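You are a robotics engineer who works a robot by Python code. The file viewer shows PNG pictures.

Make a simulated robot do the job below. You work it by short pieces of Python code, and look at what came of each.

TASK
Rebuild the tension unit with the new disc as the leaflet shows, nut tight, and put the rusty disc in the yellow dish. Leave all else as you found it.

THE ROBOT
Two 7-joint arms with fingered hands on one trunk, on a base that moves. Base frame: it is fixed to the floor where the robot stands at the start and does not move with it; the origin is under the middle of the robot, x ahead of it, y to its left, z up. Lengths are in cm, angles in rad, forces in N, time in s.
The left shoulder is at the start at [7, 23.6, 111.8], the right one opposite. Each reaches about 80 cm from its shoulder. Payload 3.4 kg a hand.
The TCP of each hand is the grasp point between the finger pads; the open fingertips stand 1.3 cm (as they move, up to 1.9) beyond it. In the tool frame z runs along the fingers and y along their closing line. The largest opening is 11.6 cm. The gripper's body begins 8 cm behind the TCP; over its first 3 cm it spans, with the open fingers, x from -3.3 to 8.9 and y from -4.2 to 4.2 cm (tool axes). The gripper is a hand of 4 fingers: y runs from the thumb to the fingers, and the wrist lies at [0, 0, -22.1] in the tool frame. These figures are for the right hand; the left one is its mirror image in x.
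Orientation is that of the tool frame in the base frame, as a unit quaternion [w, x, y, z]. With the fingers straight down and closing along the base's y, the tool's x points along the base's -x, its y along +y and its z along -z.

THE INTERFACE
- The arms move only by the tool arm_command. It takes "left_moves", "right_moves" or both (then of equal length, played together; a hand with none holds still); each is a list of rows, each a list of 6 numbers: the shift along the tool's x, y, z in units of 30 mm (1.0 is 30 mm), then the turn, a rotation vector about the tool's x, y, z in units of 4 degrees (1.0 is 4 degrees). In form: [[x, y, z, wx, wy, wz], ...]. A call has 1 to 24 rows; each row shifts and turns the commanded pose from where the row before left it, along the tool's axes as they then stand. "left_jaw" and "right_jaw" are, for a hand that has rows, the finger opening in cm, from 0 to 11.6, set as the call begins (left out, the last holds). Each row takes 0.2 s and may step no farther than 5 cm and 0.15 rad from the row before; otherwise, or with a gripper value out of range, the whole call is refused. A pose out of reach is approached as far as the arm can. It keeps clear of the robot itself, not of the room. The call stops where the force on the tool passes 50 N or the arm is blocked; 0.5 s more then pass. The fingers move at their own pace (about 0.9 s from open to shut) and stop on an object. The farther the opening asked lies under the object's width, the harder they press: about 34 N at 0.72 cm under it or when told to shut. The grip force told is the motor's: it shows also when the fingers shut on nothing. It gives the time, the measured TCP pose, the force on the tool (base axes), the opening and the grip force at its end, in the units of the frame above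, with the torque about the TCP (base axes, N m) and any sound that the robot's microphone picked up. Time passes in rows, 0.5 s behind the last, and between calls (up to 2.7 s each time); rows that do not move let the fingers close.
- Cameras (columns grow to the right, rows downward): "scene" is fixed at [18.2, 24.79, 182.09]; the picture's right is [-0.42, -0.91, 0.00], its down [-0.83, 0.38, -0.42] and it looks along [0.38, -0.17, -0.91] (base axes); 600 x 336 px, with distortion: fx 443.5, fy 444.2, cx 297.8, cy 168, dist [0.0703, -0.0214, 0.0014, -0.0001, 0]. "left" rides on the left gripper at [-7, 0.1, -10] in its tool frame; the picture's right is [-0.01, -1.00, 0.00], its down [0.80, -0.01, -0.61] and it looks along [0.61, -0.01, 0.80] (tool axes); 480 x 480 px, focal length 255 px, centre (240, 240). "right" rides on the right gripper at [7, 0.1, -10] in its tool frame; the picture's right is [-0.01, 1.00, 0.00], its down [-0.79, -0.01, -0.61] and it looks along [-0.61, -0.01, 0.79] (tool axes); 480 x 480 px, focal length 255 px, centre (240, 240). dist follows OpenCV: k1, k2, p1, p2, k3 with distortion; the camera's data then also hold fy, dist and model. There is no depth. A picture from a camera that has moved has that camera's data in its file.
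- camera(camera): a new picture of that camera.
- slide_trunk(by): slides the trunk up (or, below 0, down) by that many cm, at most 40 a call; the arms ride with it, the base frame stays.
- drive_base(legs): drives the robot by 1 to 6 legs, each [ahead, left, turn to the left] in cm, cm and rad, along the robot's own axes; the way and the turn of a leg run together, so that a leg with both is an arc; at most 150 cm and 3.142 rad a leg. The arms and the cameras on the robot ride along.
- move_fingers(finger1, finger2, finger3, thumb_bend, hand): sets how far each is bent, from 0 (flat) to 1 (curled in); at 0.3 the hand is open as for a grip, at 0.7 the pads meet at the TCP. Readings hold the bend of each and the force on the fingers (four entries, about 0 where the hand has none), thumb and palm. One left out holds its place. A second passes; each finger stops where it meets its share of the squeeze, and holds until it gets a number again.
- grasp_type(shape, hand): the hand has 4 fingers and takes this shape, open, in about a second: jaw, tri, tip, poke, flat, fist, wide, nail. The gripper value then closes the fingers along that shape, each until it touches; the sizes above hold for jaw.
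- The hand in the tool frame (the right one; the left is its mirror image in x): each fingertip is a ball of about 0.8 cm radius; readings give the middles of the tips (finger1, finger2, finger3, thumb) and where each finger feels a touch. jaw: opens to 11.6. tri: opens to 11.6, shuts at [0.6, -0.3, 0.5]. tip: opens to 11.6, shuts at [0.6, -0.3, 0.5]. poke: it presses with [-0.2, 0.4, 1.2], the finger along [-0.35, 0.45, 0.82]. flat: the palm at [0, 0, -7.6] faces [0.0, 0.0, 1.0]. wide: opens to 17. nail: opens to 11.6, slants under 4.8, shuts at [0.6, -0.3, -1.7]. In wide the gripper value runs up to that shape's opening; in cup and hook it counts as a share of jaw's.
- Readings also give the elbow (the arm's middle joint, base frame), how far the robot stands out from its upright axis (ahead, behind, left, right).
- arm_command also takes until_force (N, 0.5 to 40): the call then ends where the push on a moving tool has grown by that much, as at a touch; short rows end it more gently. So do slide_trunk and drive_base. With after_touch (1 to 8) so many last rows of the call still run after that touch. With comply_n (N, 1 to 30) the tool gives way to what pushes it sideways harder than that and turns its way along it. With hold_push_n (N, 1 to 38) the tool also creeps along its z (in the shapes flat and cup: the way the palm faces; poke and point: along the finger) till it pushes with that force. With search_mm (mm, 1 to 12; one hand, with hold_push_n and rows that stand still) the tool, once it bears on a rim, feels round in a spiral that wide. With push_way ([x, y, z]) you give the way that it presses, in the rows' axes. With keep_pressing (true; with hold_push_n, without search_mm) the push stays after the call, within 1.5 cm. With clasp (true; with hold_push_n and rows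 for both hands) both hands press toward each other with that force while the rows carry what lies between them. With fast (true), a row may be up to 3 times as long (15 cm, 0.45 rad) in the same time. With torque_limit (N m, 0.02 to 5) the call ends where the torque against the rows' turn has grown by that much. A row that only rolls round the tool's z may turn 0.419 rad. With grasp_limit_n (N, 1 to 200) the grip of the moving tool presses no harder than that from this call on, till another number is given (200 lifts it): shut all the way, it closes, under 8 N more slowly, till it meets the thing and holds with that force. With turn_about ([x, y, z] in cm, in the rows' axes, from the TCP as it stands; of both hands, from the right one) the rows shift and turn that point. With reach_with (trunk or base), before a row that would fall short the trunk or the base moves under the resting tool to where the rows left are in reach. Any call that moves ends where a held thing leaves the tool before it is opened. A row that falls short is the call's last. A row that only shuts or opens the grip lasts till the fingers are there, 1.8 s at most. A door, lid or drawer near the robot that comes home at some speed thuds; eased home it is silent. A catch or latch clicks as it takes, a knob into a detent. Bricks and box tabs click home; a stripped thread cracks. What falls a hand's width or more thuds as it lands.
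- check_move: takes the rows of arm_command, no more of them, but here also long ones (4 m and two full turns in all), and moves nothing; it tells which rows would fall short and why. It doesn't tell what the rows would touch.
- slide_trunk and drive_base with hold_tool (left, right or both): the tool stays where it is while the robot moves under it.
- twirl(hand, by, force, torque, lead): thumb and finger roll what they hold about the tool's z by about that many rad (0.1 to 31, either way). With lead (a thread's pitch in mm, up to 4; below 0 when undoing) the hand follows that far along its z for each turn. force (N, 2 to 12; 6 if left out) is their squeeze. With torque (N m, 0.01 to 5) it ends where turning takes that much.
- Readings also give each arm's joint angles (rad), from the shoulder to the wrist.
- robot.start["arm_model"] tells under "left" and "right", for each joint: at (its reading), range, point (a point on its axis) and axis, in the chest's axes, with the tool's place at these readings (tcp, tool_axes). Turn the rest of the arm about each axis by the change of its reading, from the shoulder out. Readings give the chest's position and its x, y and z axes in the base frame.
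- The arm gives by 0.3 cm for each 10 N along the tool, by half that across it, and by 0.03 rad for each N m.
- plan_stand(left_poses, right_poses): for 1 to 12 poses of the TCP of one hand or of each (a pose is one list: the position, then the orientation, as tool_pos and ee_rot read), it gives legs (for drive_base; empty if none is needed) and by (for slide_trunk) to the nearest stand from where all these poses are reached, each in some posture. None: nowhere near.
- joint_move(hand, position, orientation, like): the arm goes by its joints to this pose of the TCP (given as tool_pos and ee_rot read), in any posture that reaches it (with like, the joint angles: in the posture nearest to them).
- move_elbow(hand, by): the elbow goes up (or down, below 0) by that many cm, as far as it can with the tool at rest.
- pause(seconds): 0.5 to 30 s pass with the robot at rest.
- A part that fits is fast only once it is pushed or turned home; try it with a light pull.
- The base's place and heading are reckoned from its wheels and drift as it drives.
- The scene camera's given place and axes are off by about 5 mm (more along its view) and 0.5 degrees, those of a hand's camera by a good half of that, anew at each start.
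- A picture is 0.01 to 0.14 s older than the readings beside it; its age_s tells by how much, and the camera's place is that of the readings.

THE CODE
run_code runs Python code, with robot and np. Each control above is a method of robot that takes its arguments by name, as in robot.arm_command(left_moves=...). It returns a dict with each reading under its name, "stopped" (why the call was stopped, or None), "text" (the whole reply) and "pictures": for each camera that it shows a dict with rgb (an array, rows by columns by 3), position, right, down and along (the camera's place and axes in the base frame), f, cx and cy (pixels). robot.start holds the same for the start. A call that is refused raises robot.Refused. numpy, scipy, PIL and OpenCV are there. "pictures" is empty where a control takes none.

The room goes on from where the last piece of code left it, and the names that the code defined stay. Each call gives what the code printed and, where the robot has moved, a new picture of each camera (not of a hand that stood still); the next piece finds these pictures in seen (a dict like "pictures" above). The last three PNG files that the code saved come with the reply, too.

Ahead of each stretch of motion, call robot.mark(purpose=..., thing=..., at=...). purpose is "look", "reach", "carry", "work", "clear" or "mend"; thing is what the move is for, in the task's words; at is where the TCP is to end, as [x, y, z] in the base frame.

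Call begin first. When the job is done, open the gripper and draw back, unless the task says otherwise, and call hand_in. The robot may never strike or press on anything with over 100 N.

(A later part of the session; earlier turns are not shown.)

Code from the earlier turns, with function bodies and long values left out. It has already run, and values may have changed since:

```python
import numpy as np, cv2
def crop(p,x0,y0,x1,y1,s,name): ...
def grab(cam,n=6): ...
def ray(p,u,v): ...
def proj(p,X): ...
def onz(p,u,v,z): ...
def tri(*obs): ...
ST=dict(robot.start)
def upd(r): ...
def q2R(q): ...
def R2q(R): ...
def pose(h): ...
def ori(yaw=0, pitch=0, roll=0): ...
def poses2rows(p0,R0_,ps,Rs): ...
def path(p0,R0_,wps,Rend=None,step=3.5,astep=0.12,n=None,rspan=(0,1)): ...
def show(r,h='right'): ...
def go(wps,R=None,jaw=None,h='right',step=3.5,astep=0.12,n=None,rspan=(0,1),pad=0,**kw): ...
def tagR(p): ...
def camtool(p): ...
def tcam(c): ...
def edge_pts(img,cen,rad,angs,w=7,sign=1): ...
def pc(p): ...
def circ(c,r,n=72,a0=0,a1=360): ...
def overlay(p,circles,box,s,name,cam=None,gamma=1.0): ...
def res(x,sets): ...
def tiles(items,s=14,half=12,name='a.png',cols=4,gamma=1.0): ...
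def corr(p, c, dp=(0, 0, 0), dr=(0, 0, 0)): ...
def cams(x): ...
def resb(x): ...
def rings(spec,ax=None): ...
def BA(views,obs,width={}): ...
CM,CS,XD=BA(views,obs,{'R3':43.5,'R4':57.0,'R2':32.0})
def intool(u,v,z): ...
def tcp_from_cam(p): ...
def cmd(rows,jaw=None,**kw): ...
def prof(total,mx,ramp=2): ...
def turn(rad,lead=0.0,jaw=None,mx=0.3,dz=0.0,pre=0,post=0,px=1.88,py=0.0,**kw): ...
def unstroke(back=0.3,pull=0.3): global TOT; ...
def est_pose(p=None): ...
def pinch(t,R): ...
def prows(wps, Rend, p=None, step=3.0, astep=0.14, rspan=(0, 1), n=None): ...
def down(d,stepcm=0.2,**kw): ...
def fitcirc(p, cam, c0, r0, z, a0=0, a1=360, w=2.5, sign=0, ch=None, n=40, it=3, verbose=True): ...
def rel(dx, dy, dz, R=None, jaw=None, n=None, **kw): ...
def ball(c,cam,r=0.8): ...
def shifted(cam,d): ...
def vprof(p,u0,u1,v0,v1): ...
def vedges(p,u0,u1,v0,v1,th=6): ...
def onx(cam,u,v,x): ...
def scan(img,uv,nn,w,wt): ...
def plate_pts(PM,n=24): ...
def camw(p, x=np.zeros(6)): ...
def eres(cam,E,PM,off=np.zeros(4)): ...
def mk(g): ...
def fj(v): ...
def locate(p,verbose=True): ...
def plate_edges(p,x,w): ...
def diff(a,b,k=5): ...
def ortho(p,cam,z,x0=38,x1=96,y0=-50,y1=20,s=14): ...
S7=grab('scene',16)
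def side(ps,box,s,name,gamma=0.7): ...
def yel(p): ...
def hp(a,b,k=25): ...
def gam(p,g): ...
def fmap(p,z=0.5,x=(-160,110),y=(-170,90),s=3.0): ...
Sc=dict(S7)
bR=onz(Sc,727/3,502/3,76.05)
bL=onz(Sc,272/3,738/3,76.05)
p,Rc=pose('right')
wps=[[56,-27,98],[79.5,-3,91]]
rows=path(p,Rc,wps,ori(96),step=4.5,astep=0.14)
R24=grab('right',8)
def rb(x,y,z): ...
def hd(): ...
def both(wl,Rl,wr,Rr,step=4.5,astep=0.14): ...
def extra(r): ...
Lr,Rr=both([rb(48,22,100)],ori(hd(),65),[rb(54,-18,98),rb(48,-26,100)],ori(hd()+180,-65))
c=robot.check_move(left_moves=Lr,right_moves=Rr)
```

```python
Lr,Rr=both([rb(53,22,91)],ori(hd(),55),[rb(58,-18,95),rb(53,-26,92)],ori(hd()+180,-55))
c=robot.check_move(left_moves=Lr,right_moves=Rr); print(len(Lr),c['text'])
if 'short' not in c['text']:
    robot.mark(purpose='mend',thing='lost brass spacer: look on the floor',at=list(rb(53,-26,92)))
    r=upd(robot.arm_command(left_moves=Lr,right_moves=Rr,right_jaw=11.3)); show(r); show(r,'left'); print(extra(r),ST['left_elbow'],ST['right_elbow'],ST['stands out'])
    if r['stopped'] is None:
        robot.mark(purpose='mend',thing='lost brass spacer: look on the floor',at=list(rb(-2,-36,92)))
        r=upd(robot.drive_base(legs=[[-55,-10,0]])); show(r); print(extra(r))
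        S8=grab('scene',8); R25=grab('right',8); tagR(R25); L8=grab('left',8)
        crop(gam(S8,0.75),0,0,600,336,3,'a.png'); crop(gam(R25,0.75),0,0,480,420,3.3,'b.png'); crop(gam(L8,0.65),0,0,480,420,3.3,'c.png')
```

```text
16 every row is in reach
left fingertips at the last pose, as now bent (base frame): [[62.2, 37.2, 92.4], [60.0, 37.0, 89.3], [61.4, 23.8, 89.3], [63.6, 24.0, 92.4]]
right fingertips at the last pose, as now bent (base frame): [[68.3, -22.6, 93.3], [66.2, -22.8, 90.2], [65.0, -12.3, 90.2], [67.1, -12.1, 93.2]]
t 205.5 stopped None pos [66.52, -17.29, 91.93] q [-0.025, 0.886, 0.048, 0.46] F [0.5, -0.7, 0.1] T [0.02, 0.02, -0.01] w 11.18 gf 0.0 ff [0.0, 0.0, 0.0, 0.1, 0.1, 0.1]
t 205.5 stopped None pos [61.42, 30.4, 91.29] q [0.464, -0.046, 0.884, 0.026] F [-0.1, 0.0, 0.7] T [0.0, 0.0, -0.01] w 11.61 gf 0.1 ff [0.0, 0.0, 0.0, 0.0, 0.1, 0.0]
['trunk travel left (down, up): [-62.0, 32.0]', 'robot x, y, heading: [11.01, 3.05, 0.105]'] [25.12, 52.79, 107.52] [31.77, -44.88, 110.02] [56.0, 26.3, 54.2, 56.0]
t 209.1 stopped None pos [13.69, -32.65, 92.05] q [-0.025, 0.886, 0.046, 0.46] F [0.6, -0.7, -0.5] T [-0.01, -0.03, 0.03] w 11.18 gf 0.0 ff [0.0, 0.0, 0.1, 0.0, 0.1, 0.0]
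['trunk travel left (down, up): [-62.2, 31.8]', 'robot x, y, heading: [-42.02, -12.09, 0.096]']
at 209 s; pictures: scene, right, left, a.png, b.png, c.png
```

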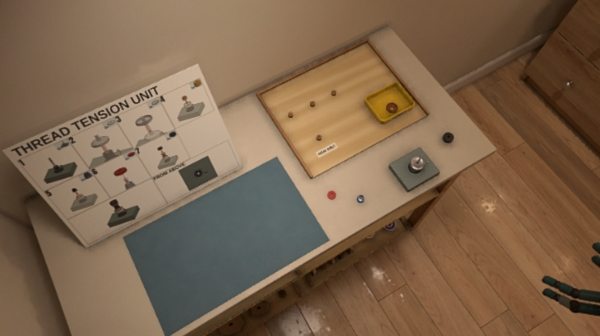

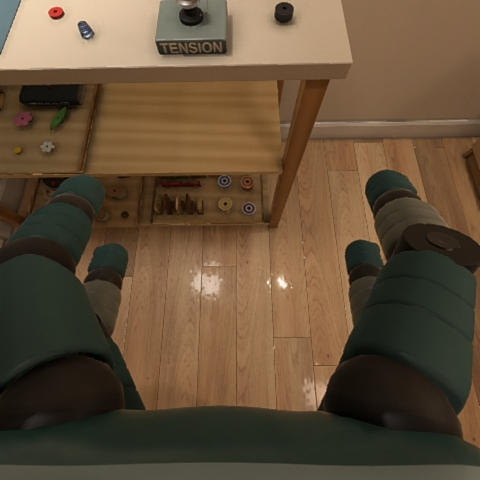

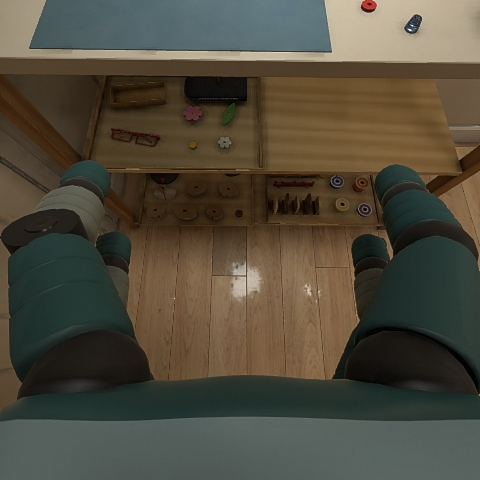

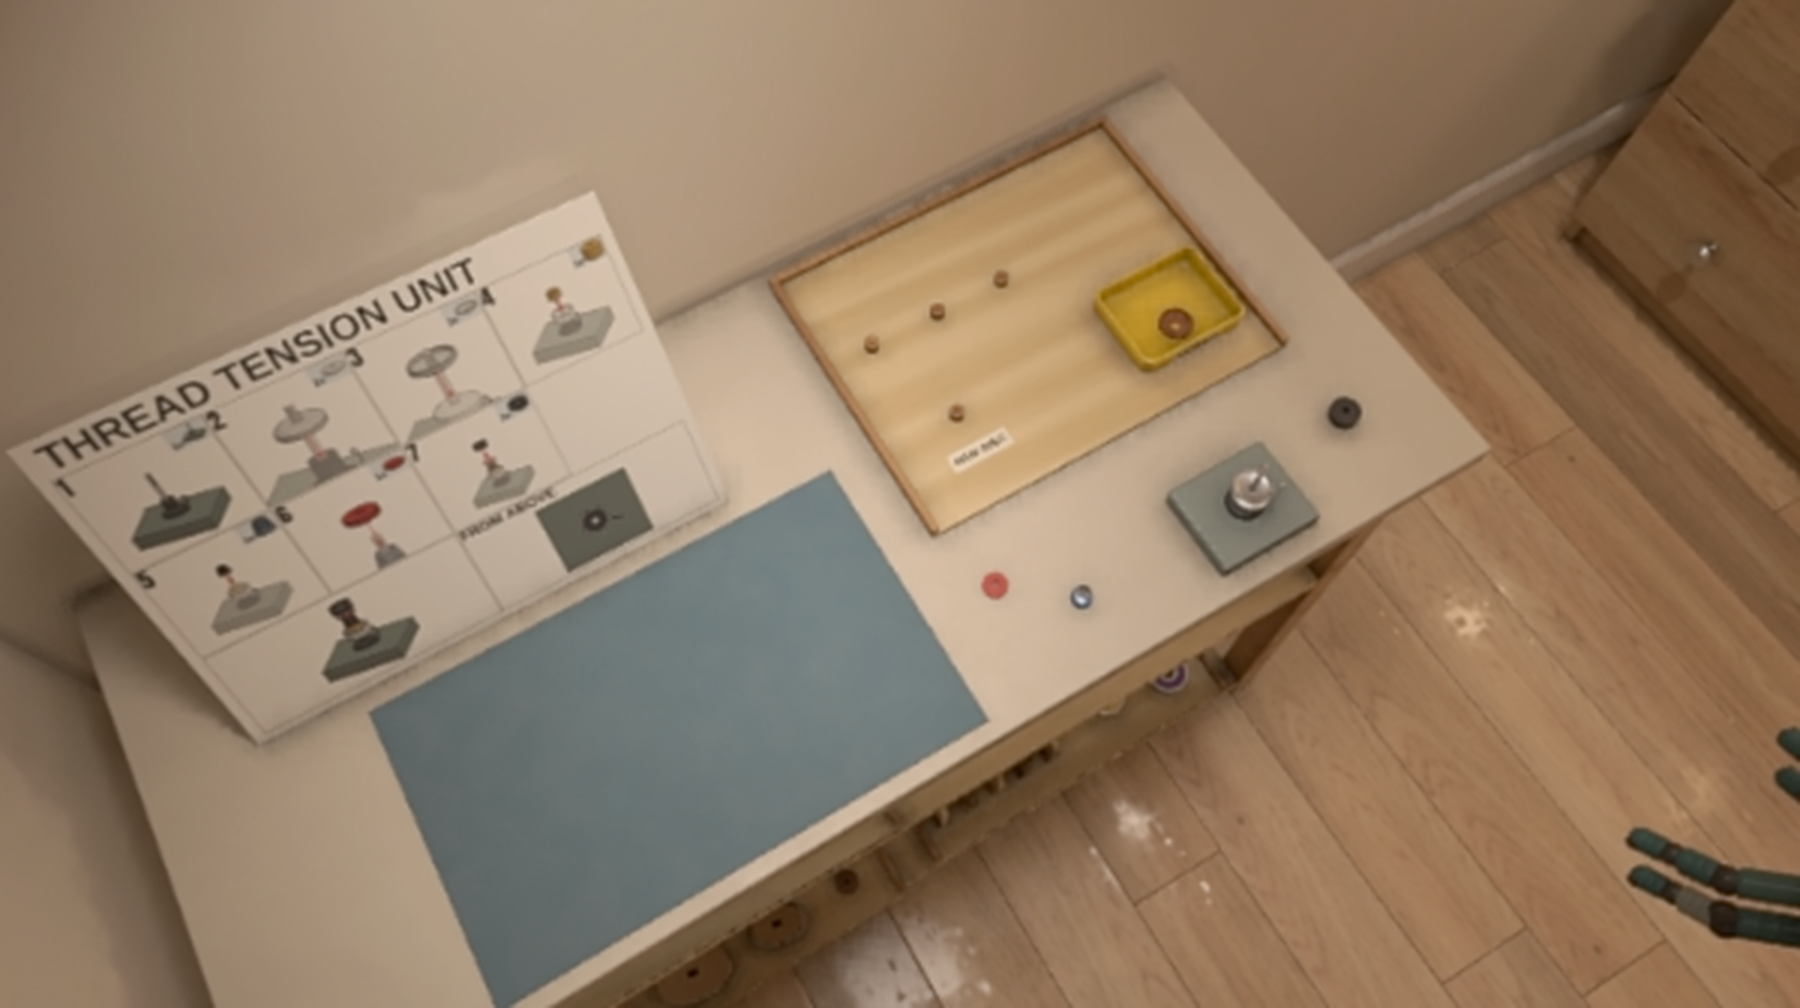

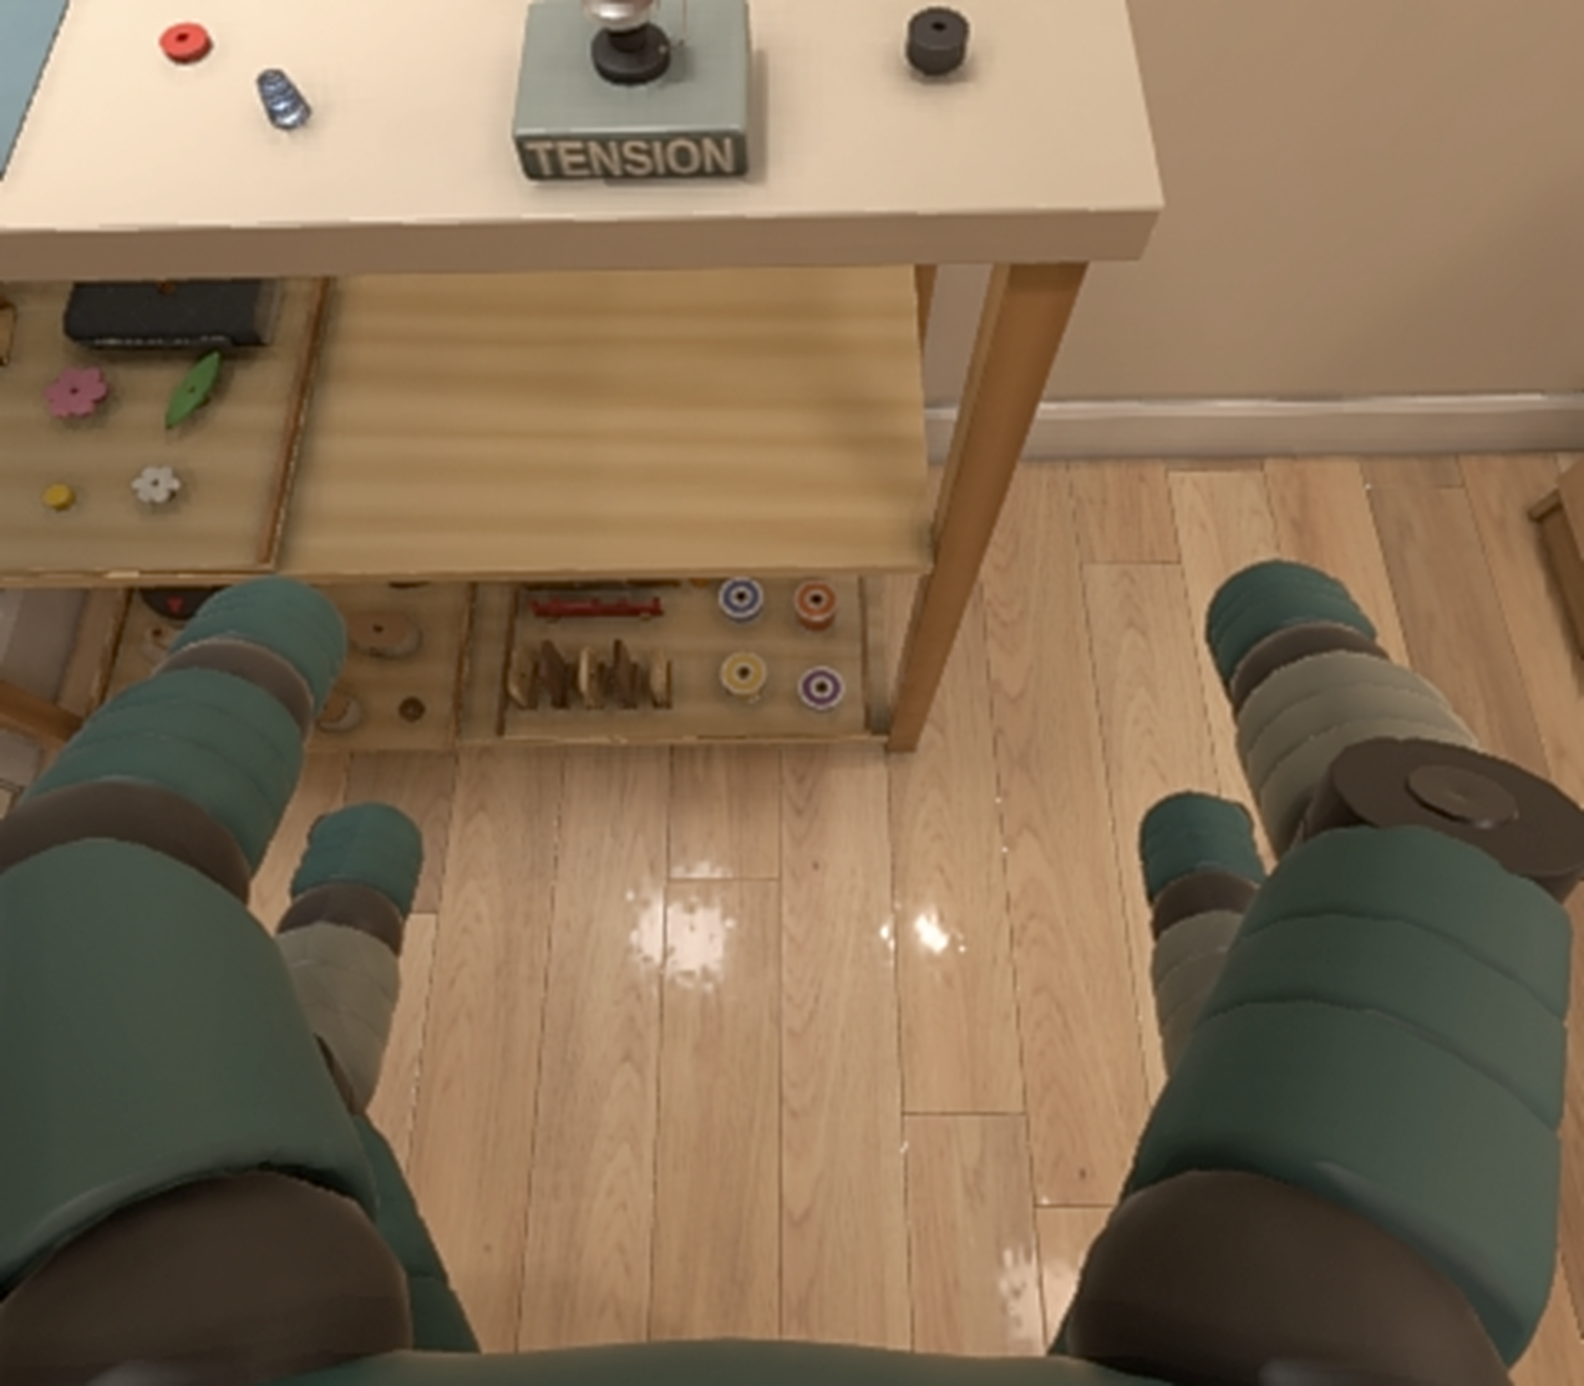

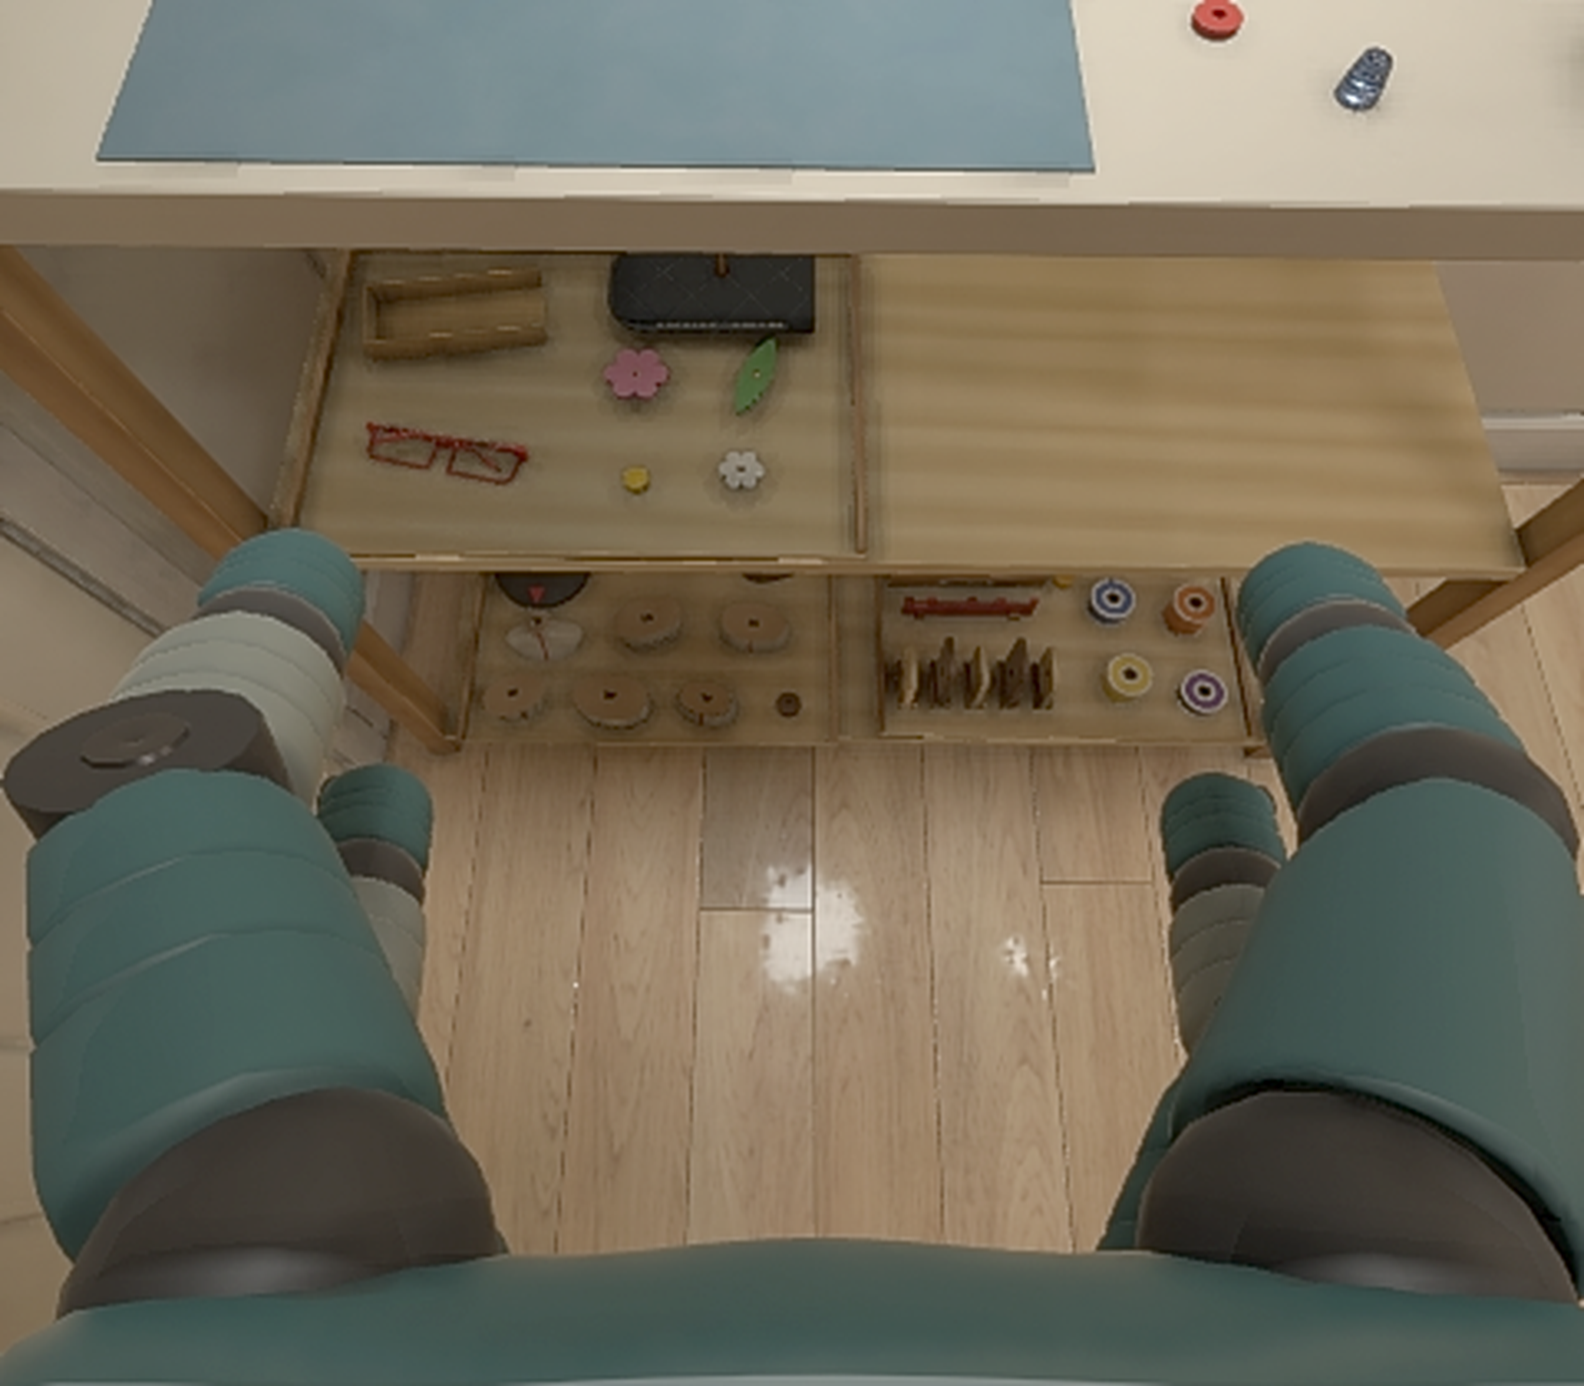

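```python
k=3.3
def T2(a,b): 
    return tri([(R25,a[0]/k,a[1]/k),(L8,b[0]/k,b[1]/k)])
try:
    print('purple',T2((821,687),(1203,690))); print('tray corner',T2((499,736),(881,737))); print('tray2',T2((456,742),(832,742))); print('seam',T2((668,878),(1041,882))); print('yellow',T2((700,582),(1062,582)))
except Exception as e: print(e)
print('leg foot',onz(R25,903/k,752/k,0), onz(L8,450/k,752/k,0),'wall',onz(R25,1200/k,458/k,0))
crop(gam(R25,0.6),130,160,300,240,9,'a.png'); crop(gam(L8,0.5),100,160,400,240,5.5,'b.png'); crop(gam(R25,0.7),270,110,480,260,7,'c.png')
```

```text
ray() missing 1 required positional argument: 'v'
leg foot [ 48.90546615 -42.8356758    0.        ] [3.86220747e+01 6.25910486e+01 1.42108547e-14] wall [ 98.84842867 -83.44770194   0.        ]
at 209 s; pictures: a.png, b.png, c.png
```

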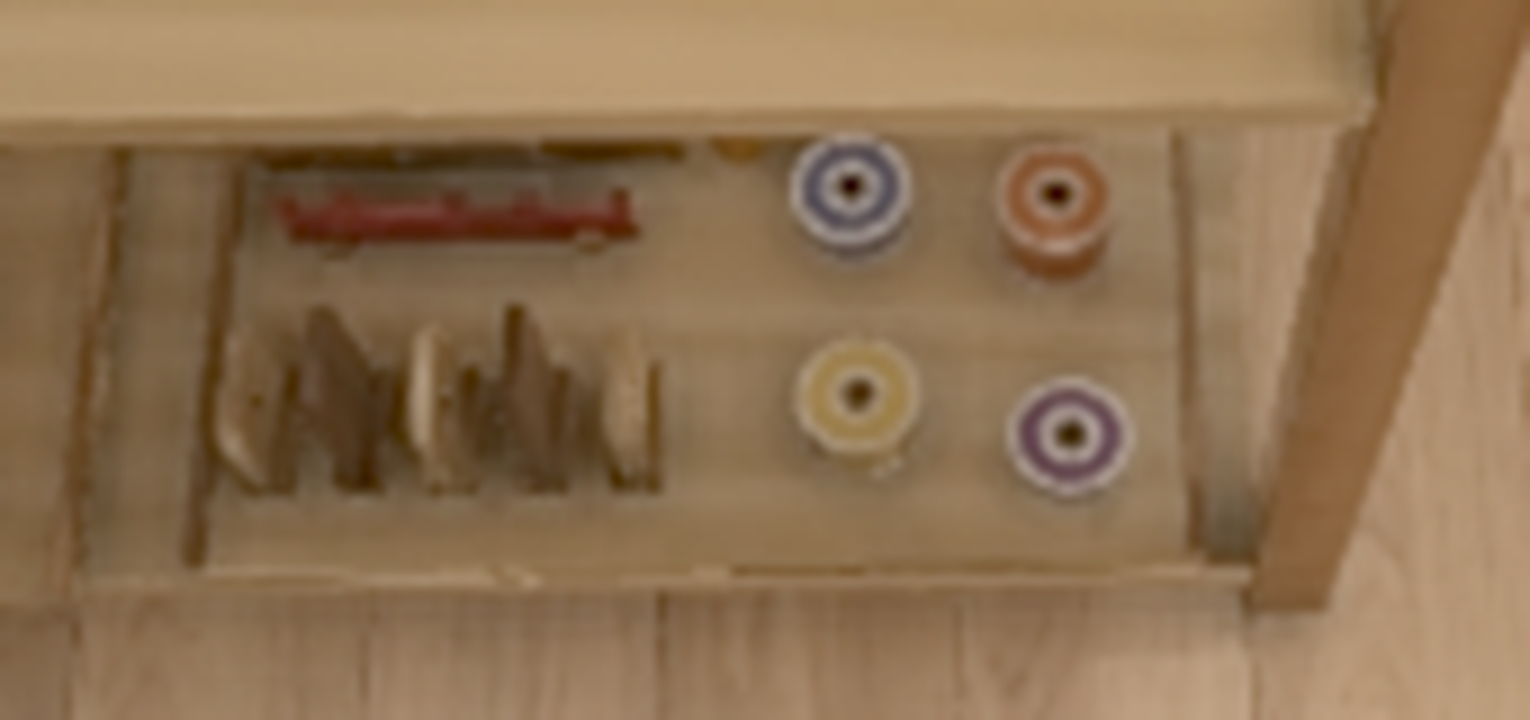

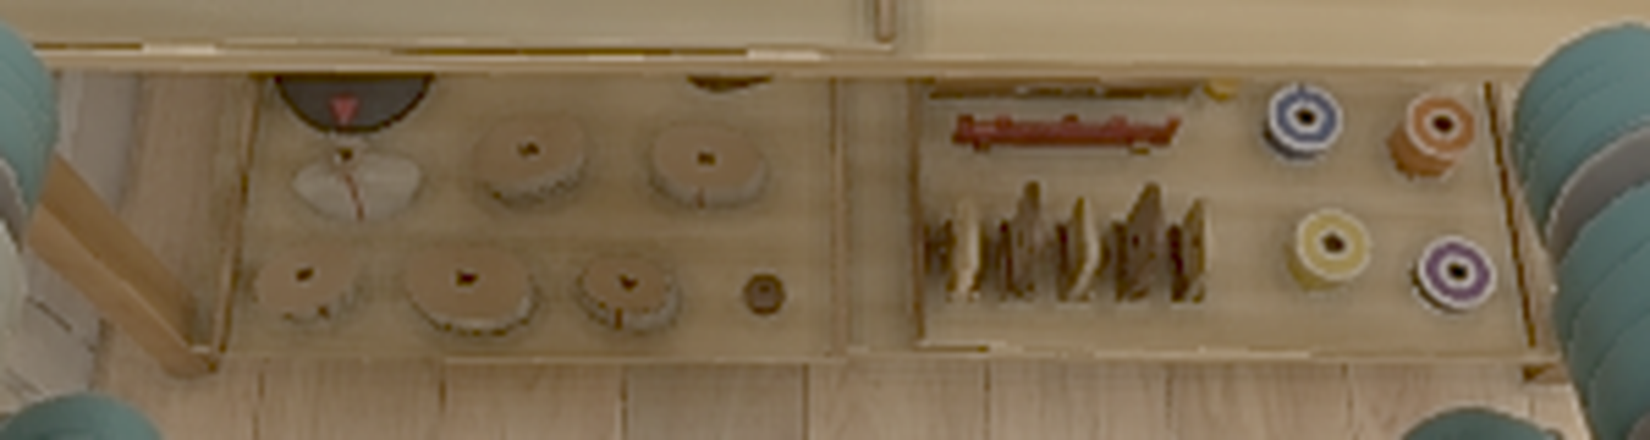

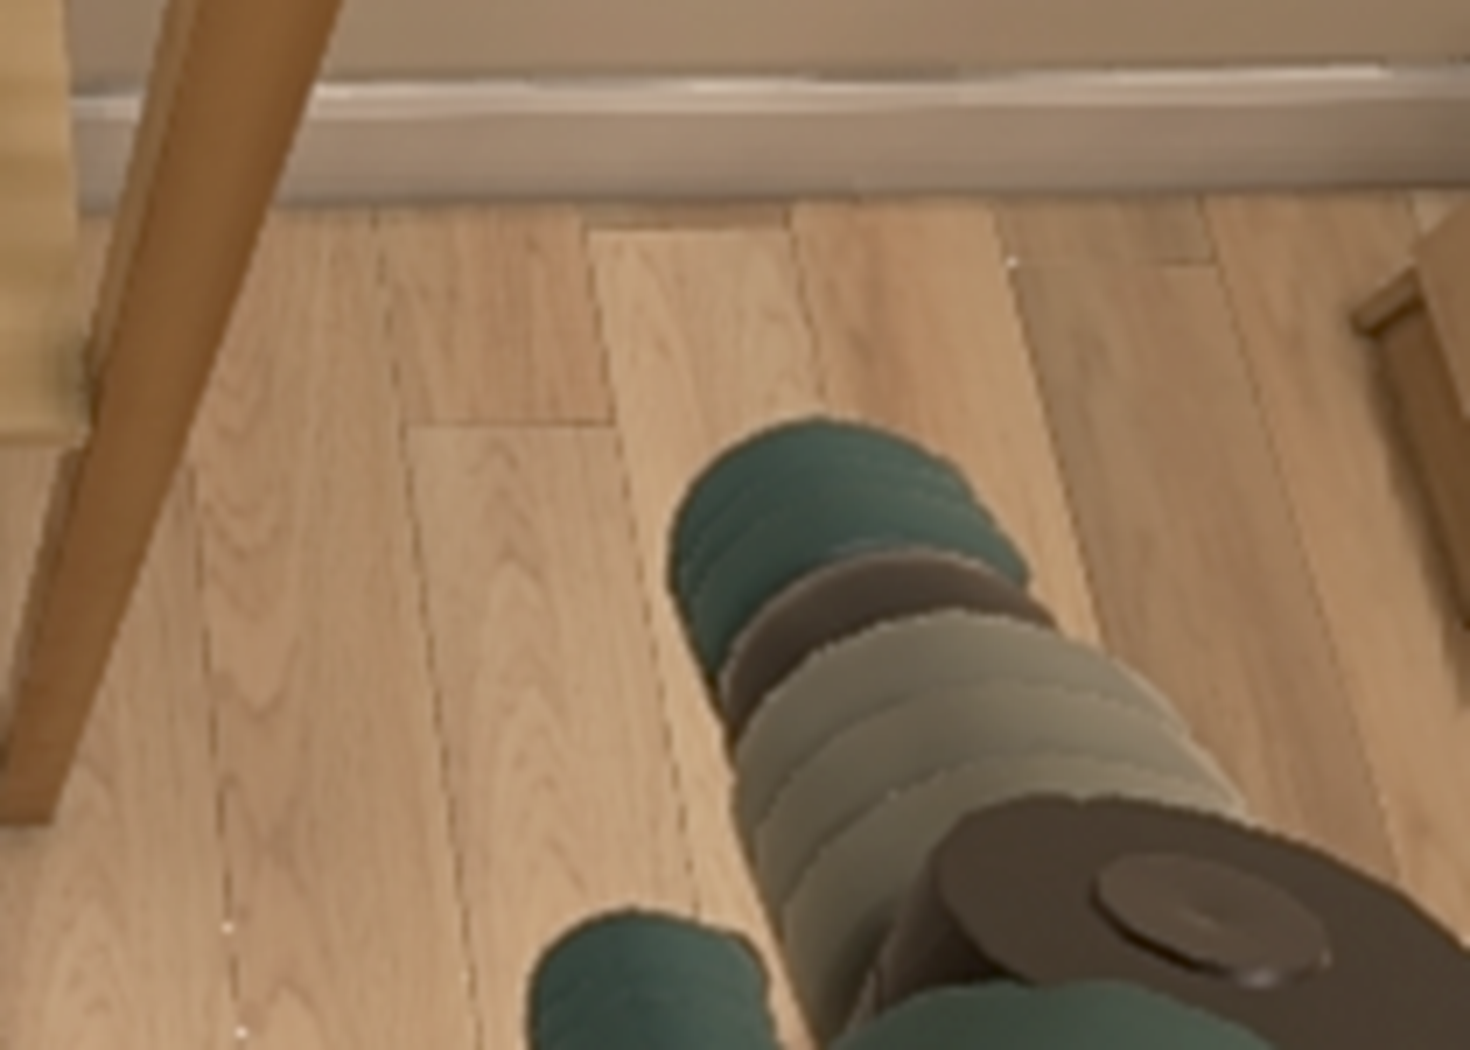

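```python
robot.mark(purpose='mend',thing='lost brass spacer: look under the table',at=[13.7,-32.6,34])
r=upd(robot.slide_trunk(by=-38)); show(r); print(extra(r))
R26=grab('right',6); tagR(R26); L9=grab('left',6)
crop(gam(R26,0.7),0,0,480,420,3.3,'b.png'); crop(gam(L9,0.6),0,0,480,420,3.3,'c.png')
```

```text
t 214.3 stopped None pos [13.67, -32.6, 54.12] q [-0.024, 0.887, 0.046, 0.459] F [-0.5, -0.2, -1.0] T [0.0, 0.01, -0.01] w 11.18 gf 0.0 ff [0.0, 0.0, 0.0, 0.1, 0.0, 0.0]
['trunk travel left (down, up): [-24.2, 69.8]', 'robot x, y, heading: [-42.02, -12.08, 0.096]']
at 214 s; pictures: scene, right, left, b.png, c.png
```

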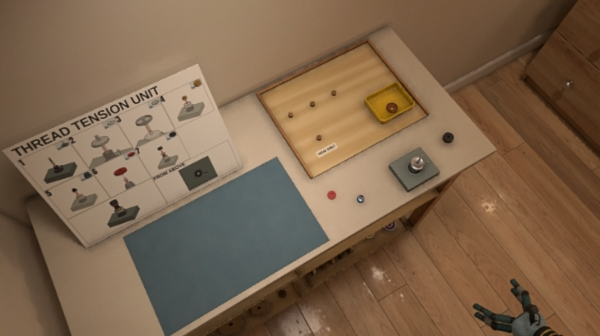

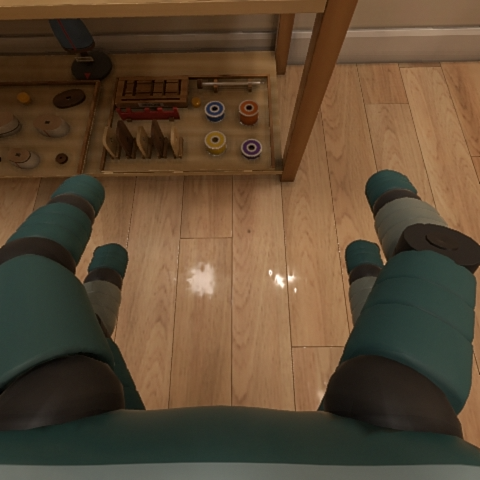

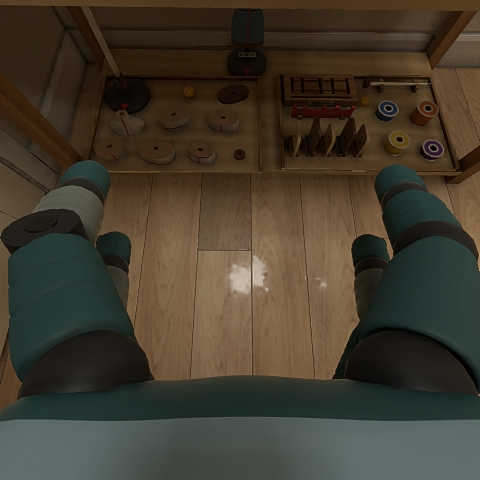

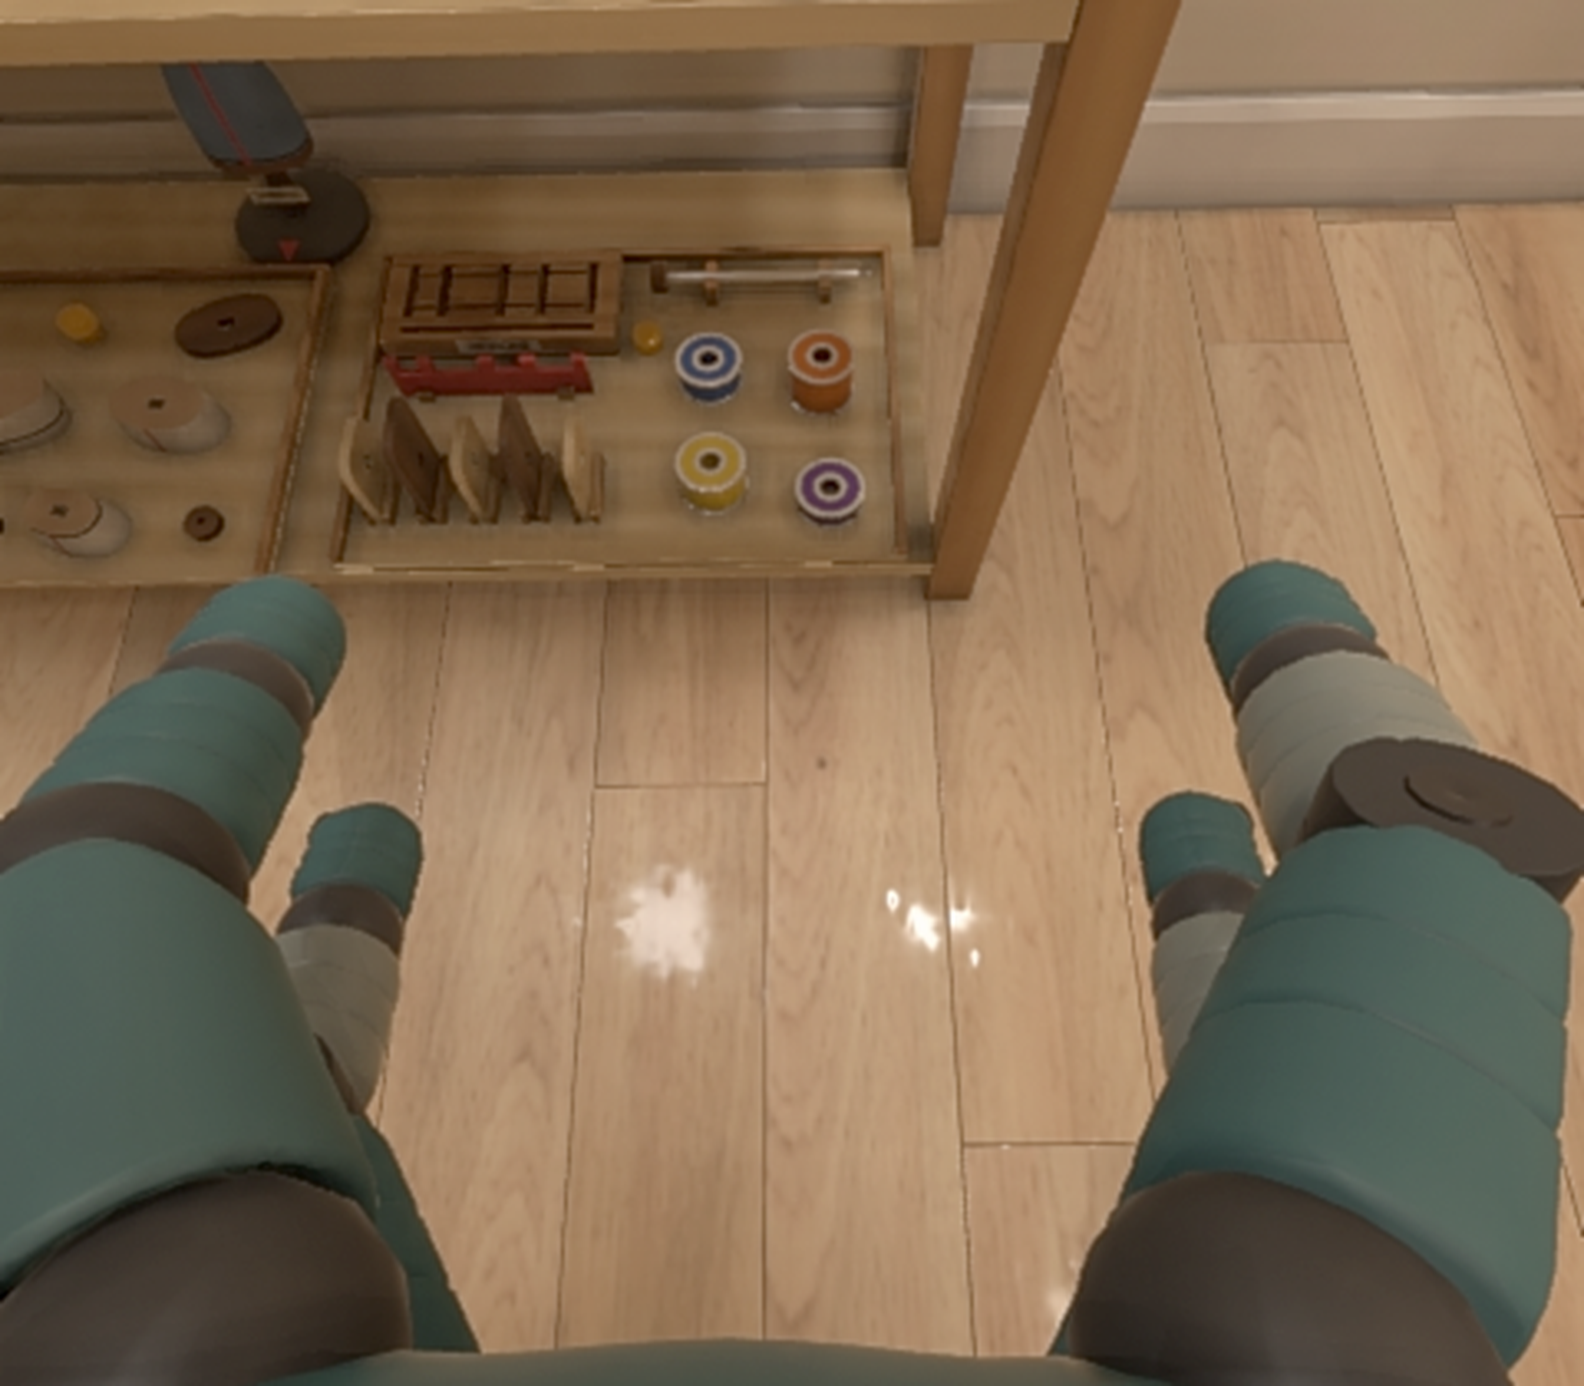

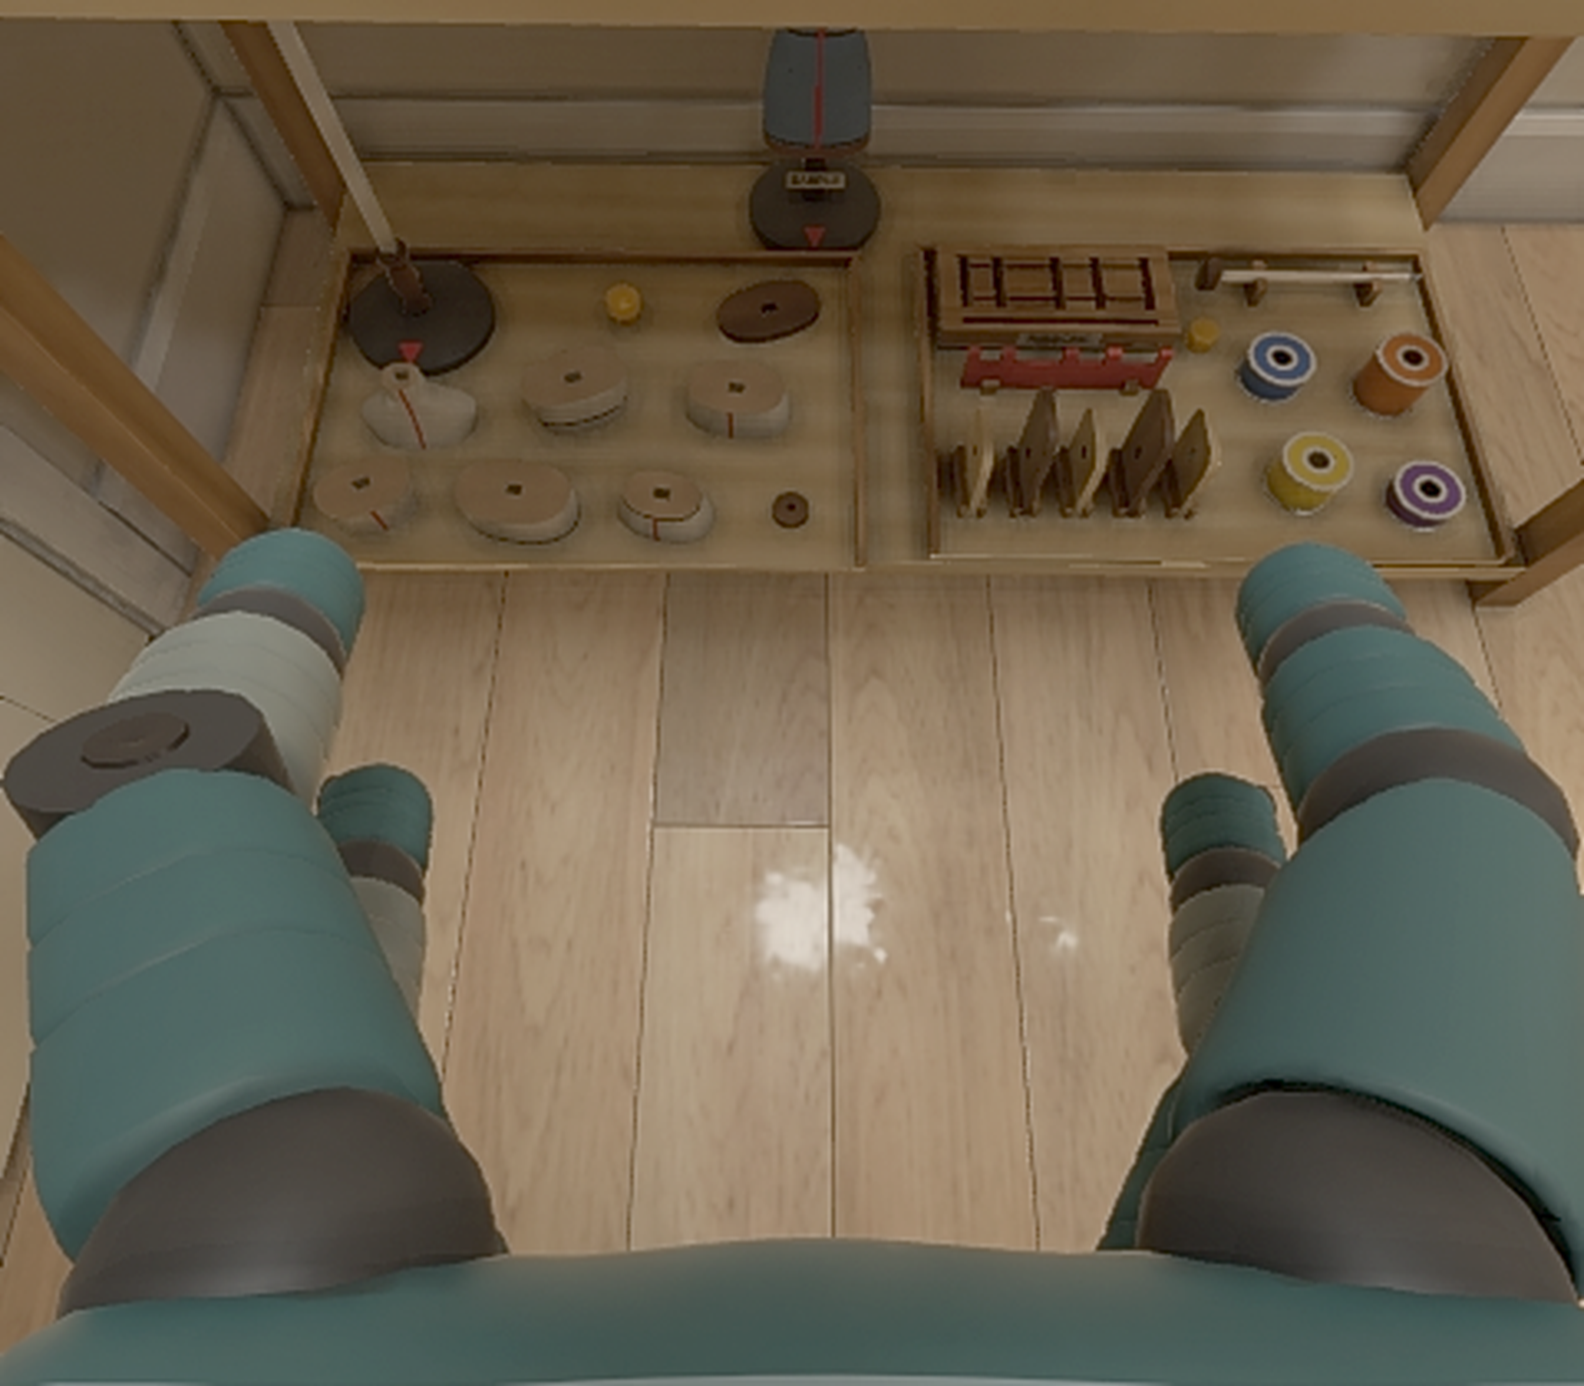

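```python
robot.mark(purpose='mend',thing='lost brass spacer: look under the table',at=list(rb(56,-8,8.8)))
r=upd(robot.slide_trunk(by=-20)); show(r); print(extra(r))
p,Rc=pose('right')
Rl=ori(hd()+14,70)
print(np.degrees((Rc.inv()*Rl).as_rotvec()).round(0), ST["right joints allow a turn about the tool's z of"])
rows=path(p,Rc,[rb(56,-16,22),rb(56,-8,8.8)],Rl,step=4.5,astep=0.145,rspan=(0,0.9))
print(len(rows)); print(robot.check_move(right_moves=rows[:24])['text'])
```

```text
t 217.4 stopped None pos [13.76, -32.5, 34.08] q [-0.024, 0.887, 0.046, 0.459] F [-0.1, -0.7, -0.2] T [0.02, 0.0, 0.03] w 11.18 gf 0.1 ff [0.0, 0.0, 0.0, 0.0, 0.0, 0.1]
['trunk travel left (down, up): [-4.2, 89.8]', 'robot x, y, heading: [-42.02, -12.08, 0.096]']
[ 23. -18. 171.] [3.316, -2.967]
30
right hand would fall short: row 14, 16, 19, 20, 21, 24 (row 14: joint 5 at its end (1 is at the shoulder); short by 0.9 cm and 0.087 rad; another posture of the arm reaches the last pose; with reach_with the robot looks for a place from which the rows are in reach)
right fingertips at the last pose, as now bent (base frame): [[12.2, -11.4, 10.0], [13.3, -10.4, 13.5], [18.4, -22.1, 15.3], [17.4, -23.1, 11.9]]
at 217 s; pictures: scene, right, left
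```

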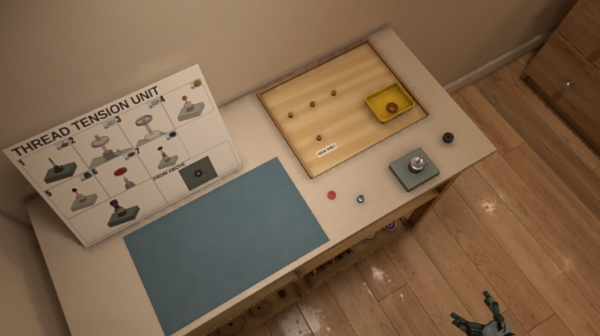

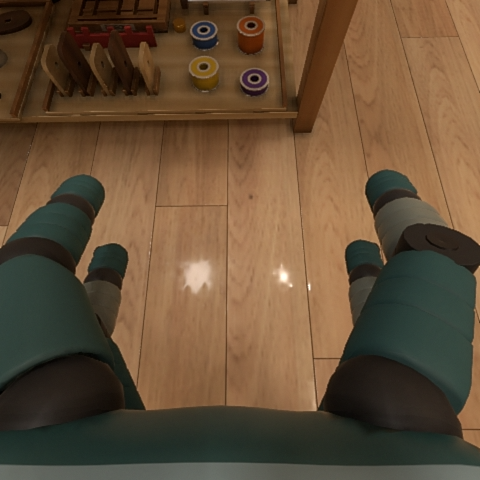

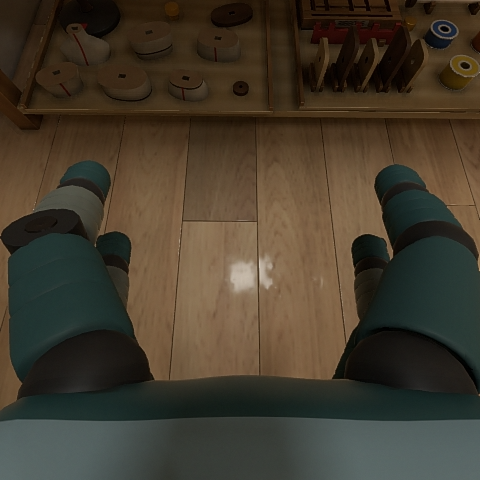

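```python
R27=grab('right',6); tagR(R27)
crop(gam(R27,0.6),240,90,330,145,14,'a.png')
print(ST['right_joint angles'],ST['right_elbow'])
foot=onz(R27,294.5,132,0); print('foot',foot)
def onplane(p,u,v,P0,nrm):
    o,d=ray(p,u,v); return o+d*((P0-o)@nrm)/(d@nrm)
nx=np.array([np.cos(0.1),np.sin(0.1),0])
for v in (111,113,119,120): print(v,onplane(R27,280,v,foot,nx).round(1))
def chk(wps,Rend,h='right',**kw):
    p,Rc=pose(h); rows=path(p,Rc,wps,Rend,n=24,**kw)
    t=robot.check_move(**{h+'_moves':rows})['text'].split('\n')[0]; return t
for pit in (55,62,70):
    for y in (-8,-20):
        for x in (50,58,66):
            print(pit,y,x,chk([rb(x,y-6,24),rb(x,y,9.5)],ori(hd()+14,pit),rspan=(0,0.6))[:150])
```

```text
[1.401, 1.332, -1.637, 2.304, -2.69, 1.005, -0.237] [-21.09, -59.44, 52.22]
foot [ 49.32884146 -40.67560716   0.        ]
111 [ 48.9 -36.7   5.8]
113 [ 48.9 -36.8   5.3]
119 [ 49.  -37.    3.8]
120 [ 49.  -37.1   3.5]
55 -8 50 right hand would fall short: row 11, 12, 13, 14, 15, 16, 17, 18, 19, 20, 21, 22, 23, 24 (row 11: joint 5 at its end (1 is at the shoulder); short by 1
55 -8 58 right hand would fall short: row 13, 14, 15, 16, 17, 18, 19, 20, 21, 22, 23, 24 (row 13: joint 5 at its end (1 is at the shoulder); short by 1.1 cm an
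55 -8 66 right hand would fall short: row 16, 17, 18, 19, 20, 21, 22, 23, 24 (row 16: joint 5 at its end (1 is at the shoulder); short by 0.8 cm and 0.0 rad; a
55 -20 50 right hand would fall short: row 24 (row 24: the arm would meet the robot's body; short by 1.0 cm and 0.0 rad; another posture of the arm reaches the 
55 -20 58 every row is in reach
55 -20 66 every row is in reach
62 -8 50 right hand would fall short: row 9, 10, 11, 12, 13, 14, 15, 16, 17, 18, 19, 20, 21, 22, 23, 24 (row 9: joint 5 at its end (1 is at the shoulder); shor
62 -8 58 right hand would fall short: row 11, 12, 13, 14, 15, 16, 17, 18, 19, 20, 21, 22, 23, 24 (row 11: joint 5 at its end (1 is at the shoulder); short by 0
62 -8 66 right hand would fall short: row 13, 14, 15, 16, 17, 18, 19, 20, 21, 22, 23, 24 (row 13: joint 5 at its end (1 is at the shoulder); short by 0.8 cm an
62 -20 50 every row is in reach
62 -20 58 every row is in reach
62 -20 66 every row is in reach
70 -8 50 right hand would fall short: row 10, 11, 12, 13, 14, 15, 16, 17, 18, 19, 20, 21, 22, 23, 24 (row 10: the arm would meet the robot's body; short by 1.5
70 -8 58 right hand would fall short: row 11, 12, 13, 14, 15, 16, 17, 18, 19, 20, 21, 22, 23, 24 (row 11: the arm would meet the robot's body; short by 0.5 cm 
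70 -8 66 right hand would fall short: row 13, 14, 15, 16, 17, 18, 19, 20, 21, 22, 23, 24 (row 13: the arm would meet the robot's body; short by 0.7 cm and 0.12
70 -20 50 every row is in reach
70 -20 58 every row is in reach
70 -20 66 every row is in reach
at 217 s; pictures: scene, a.png
```

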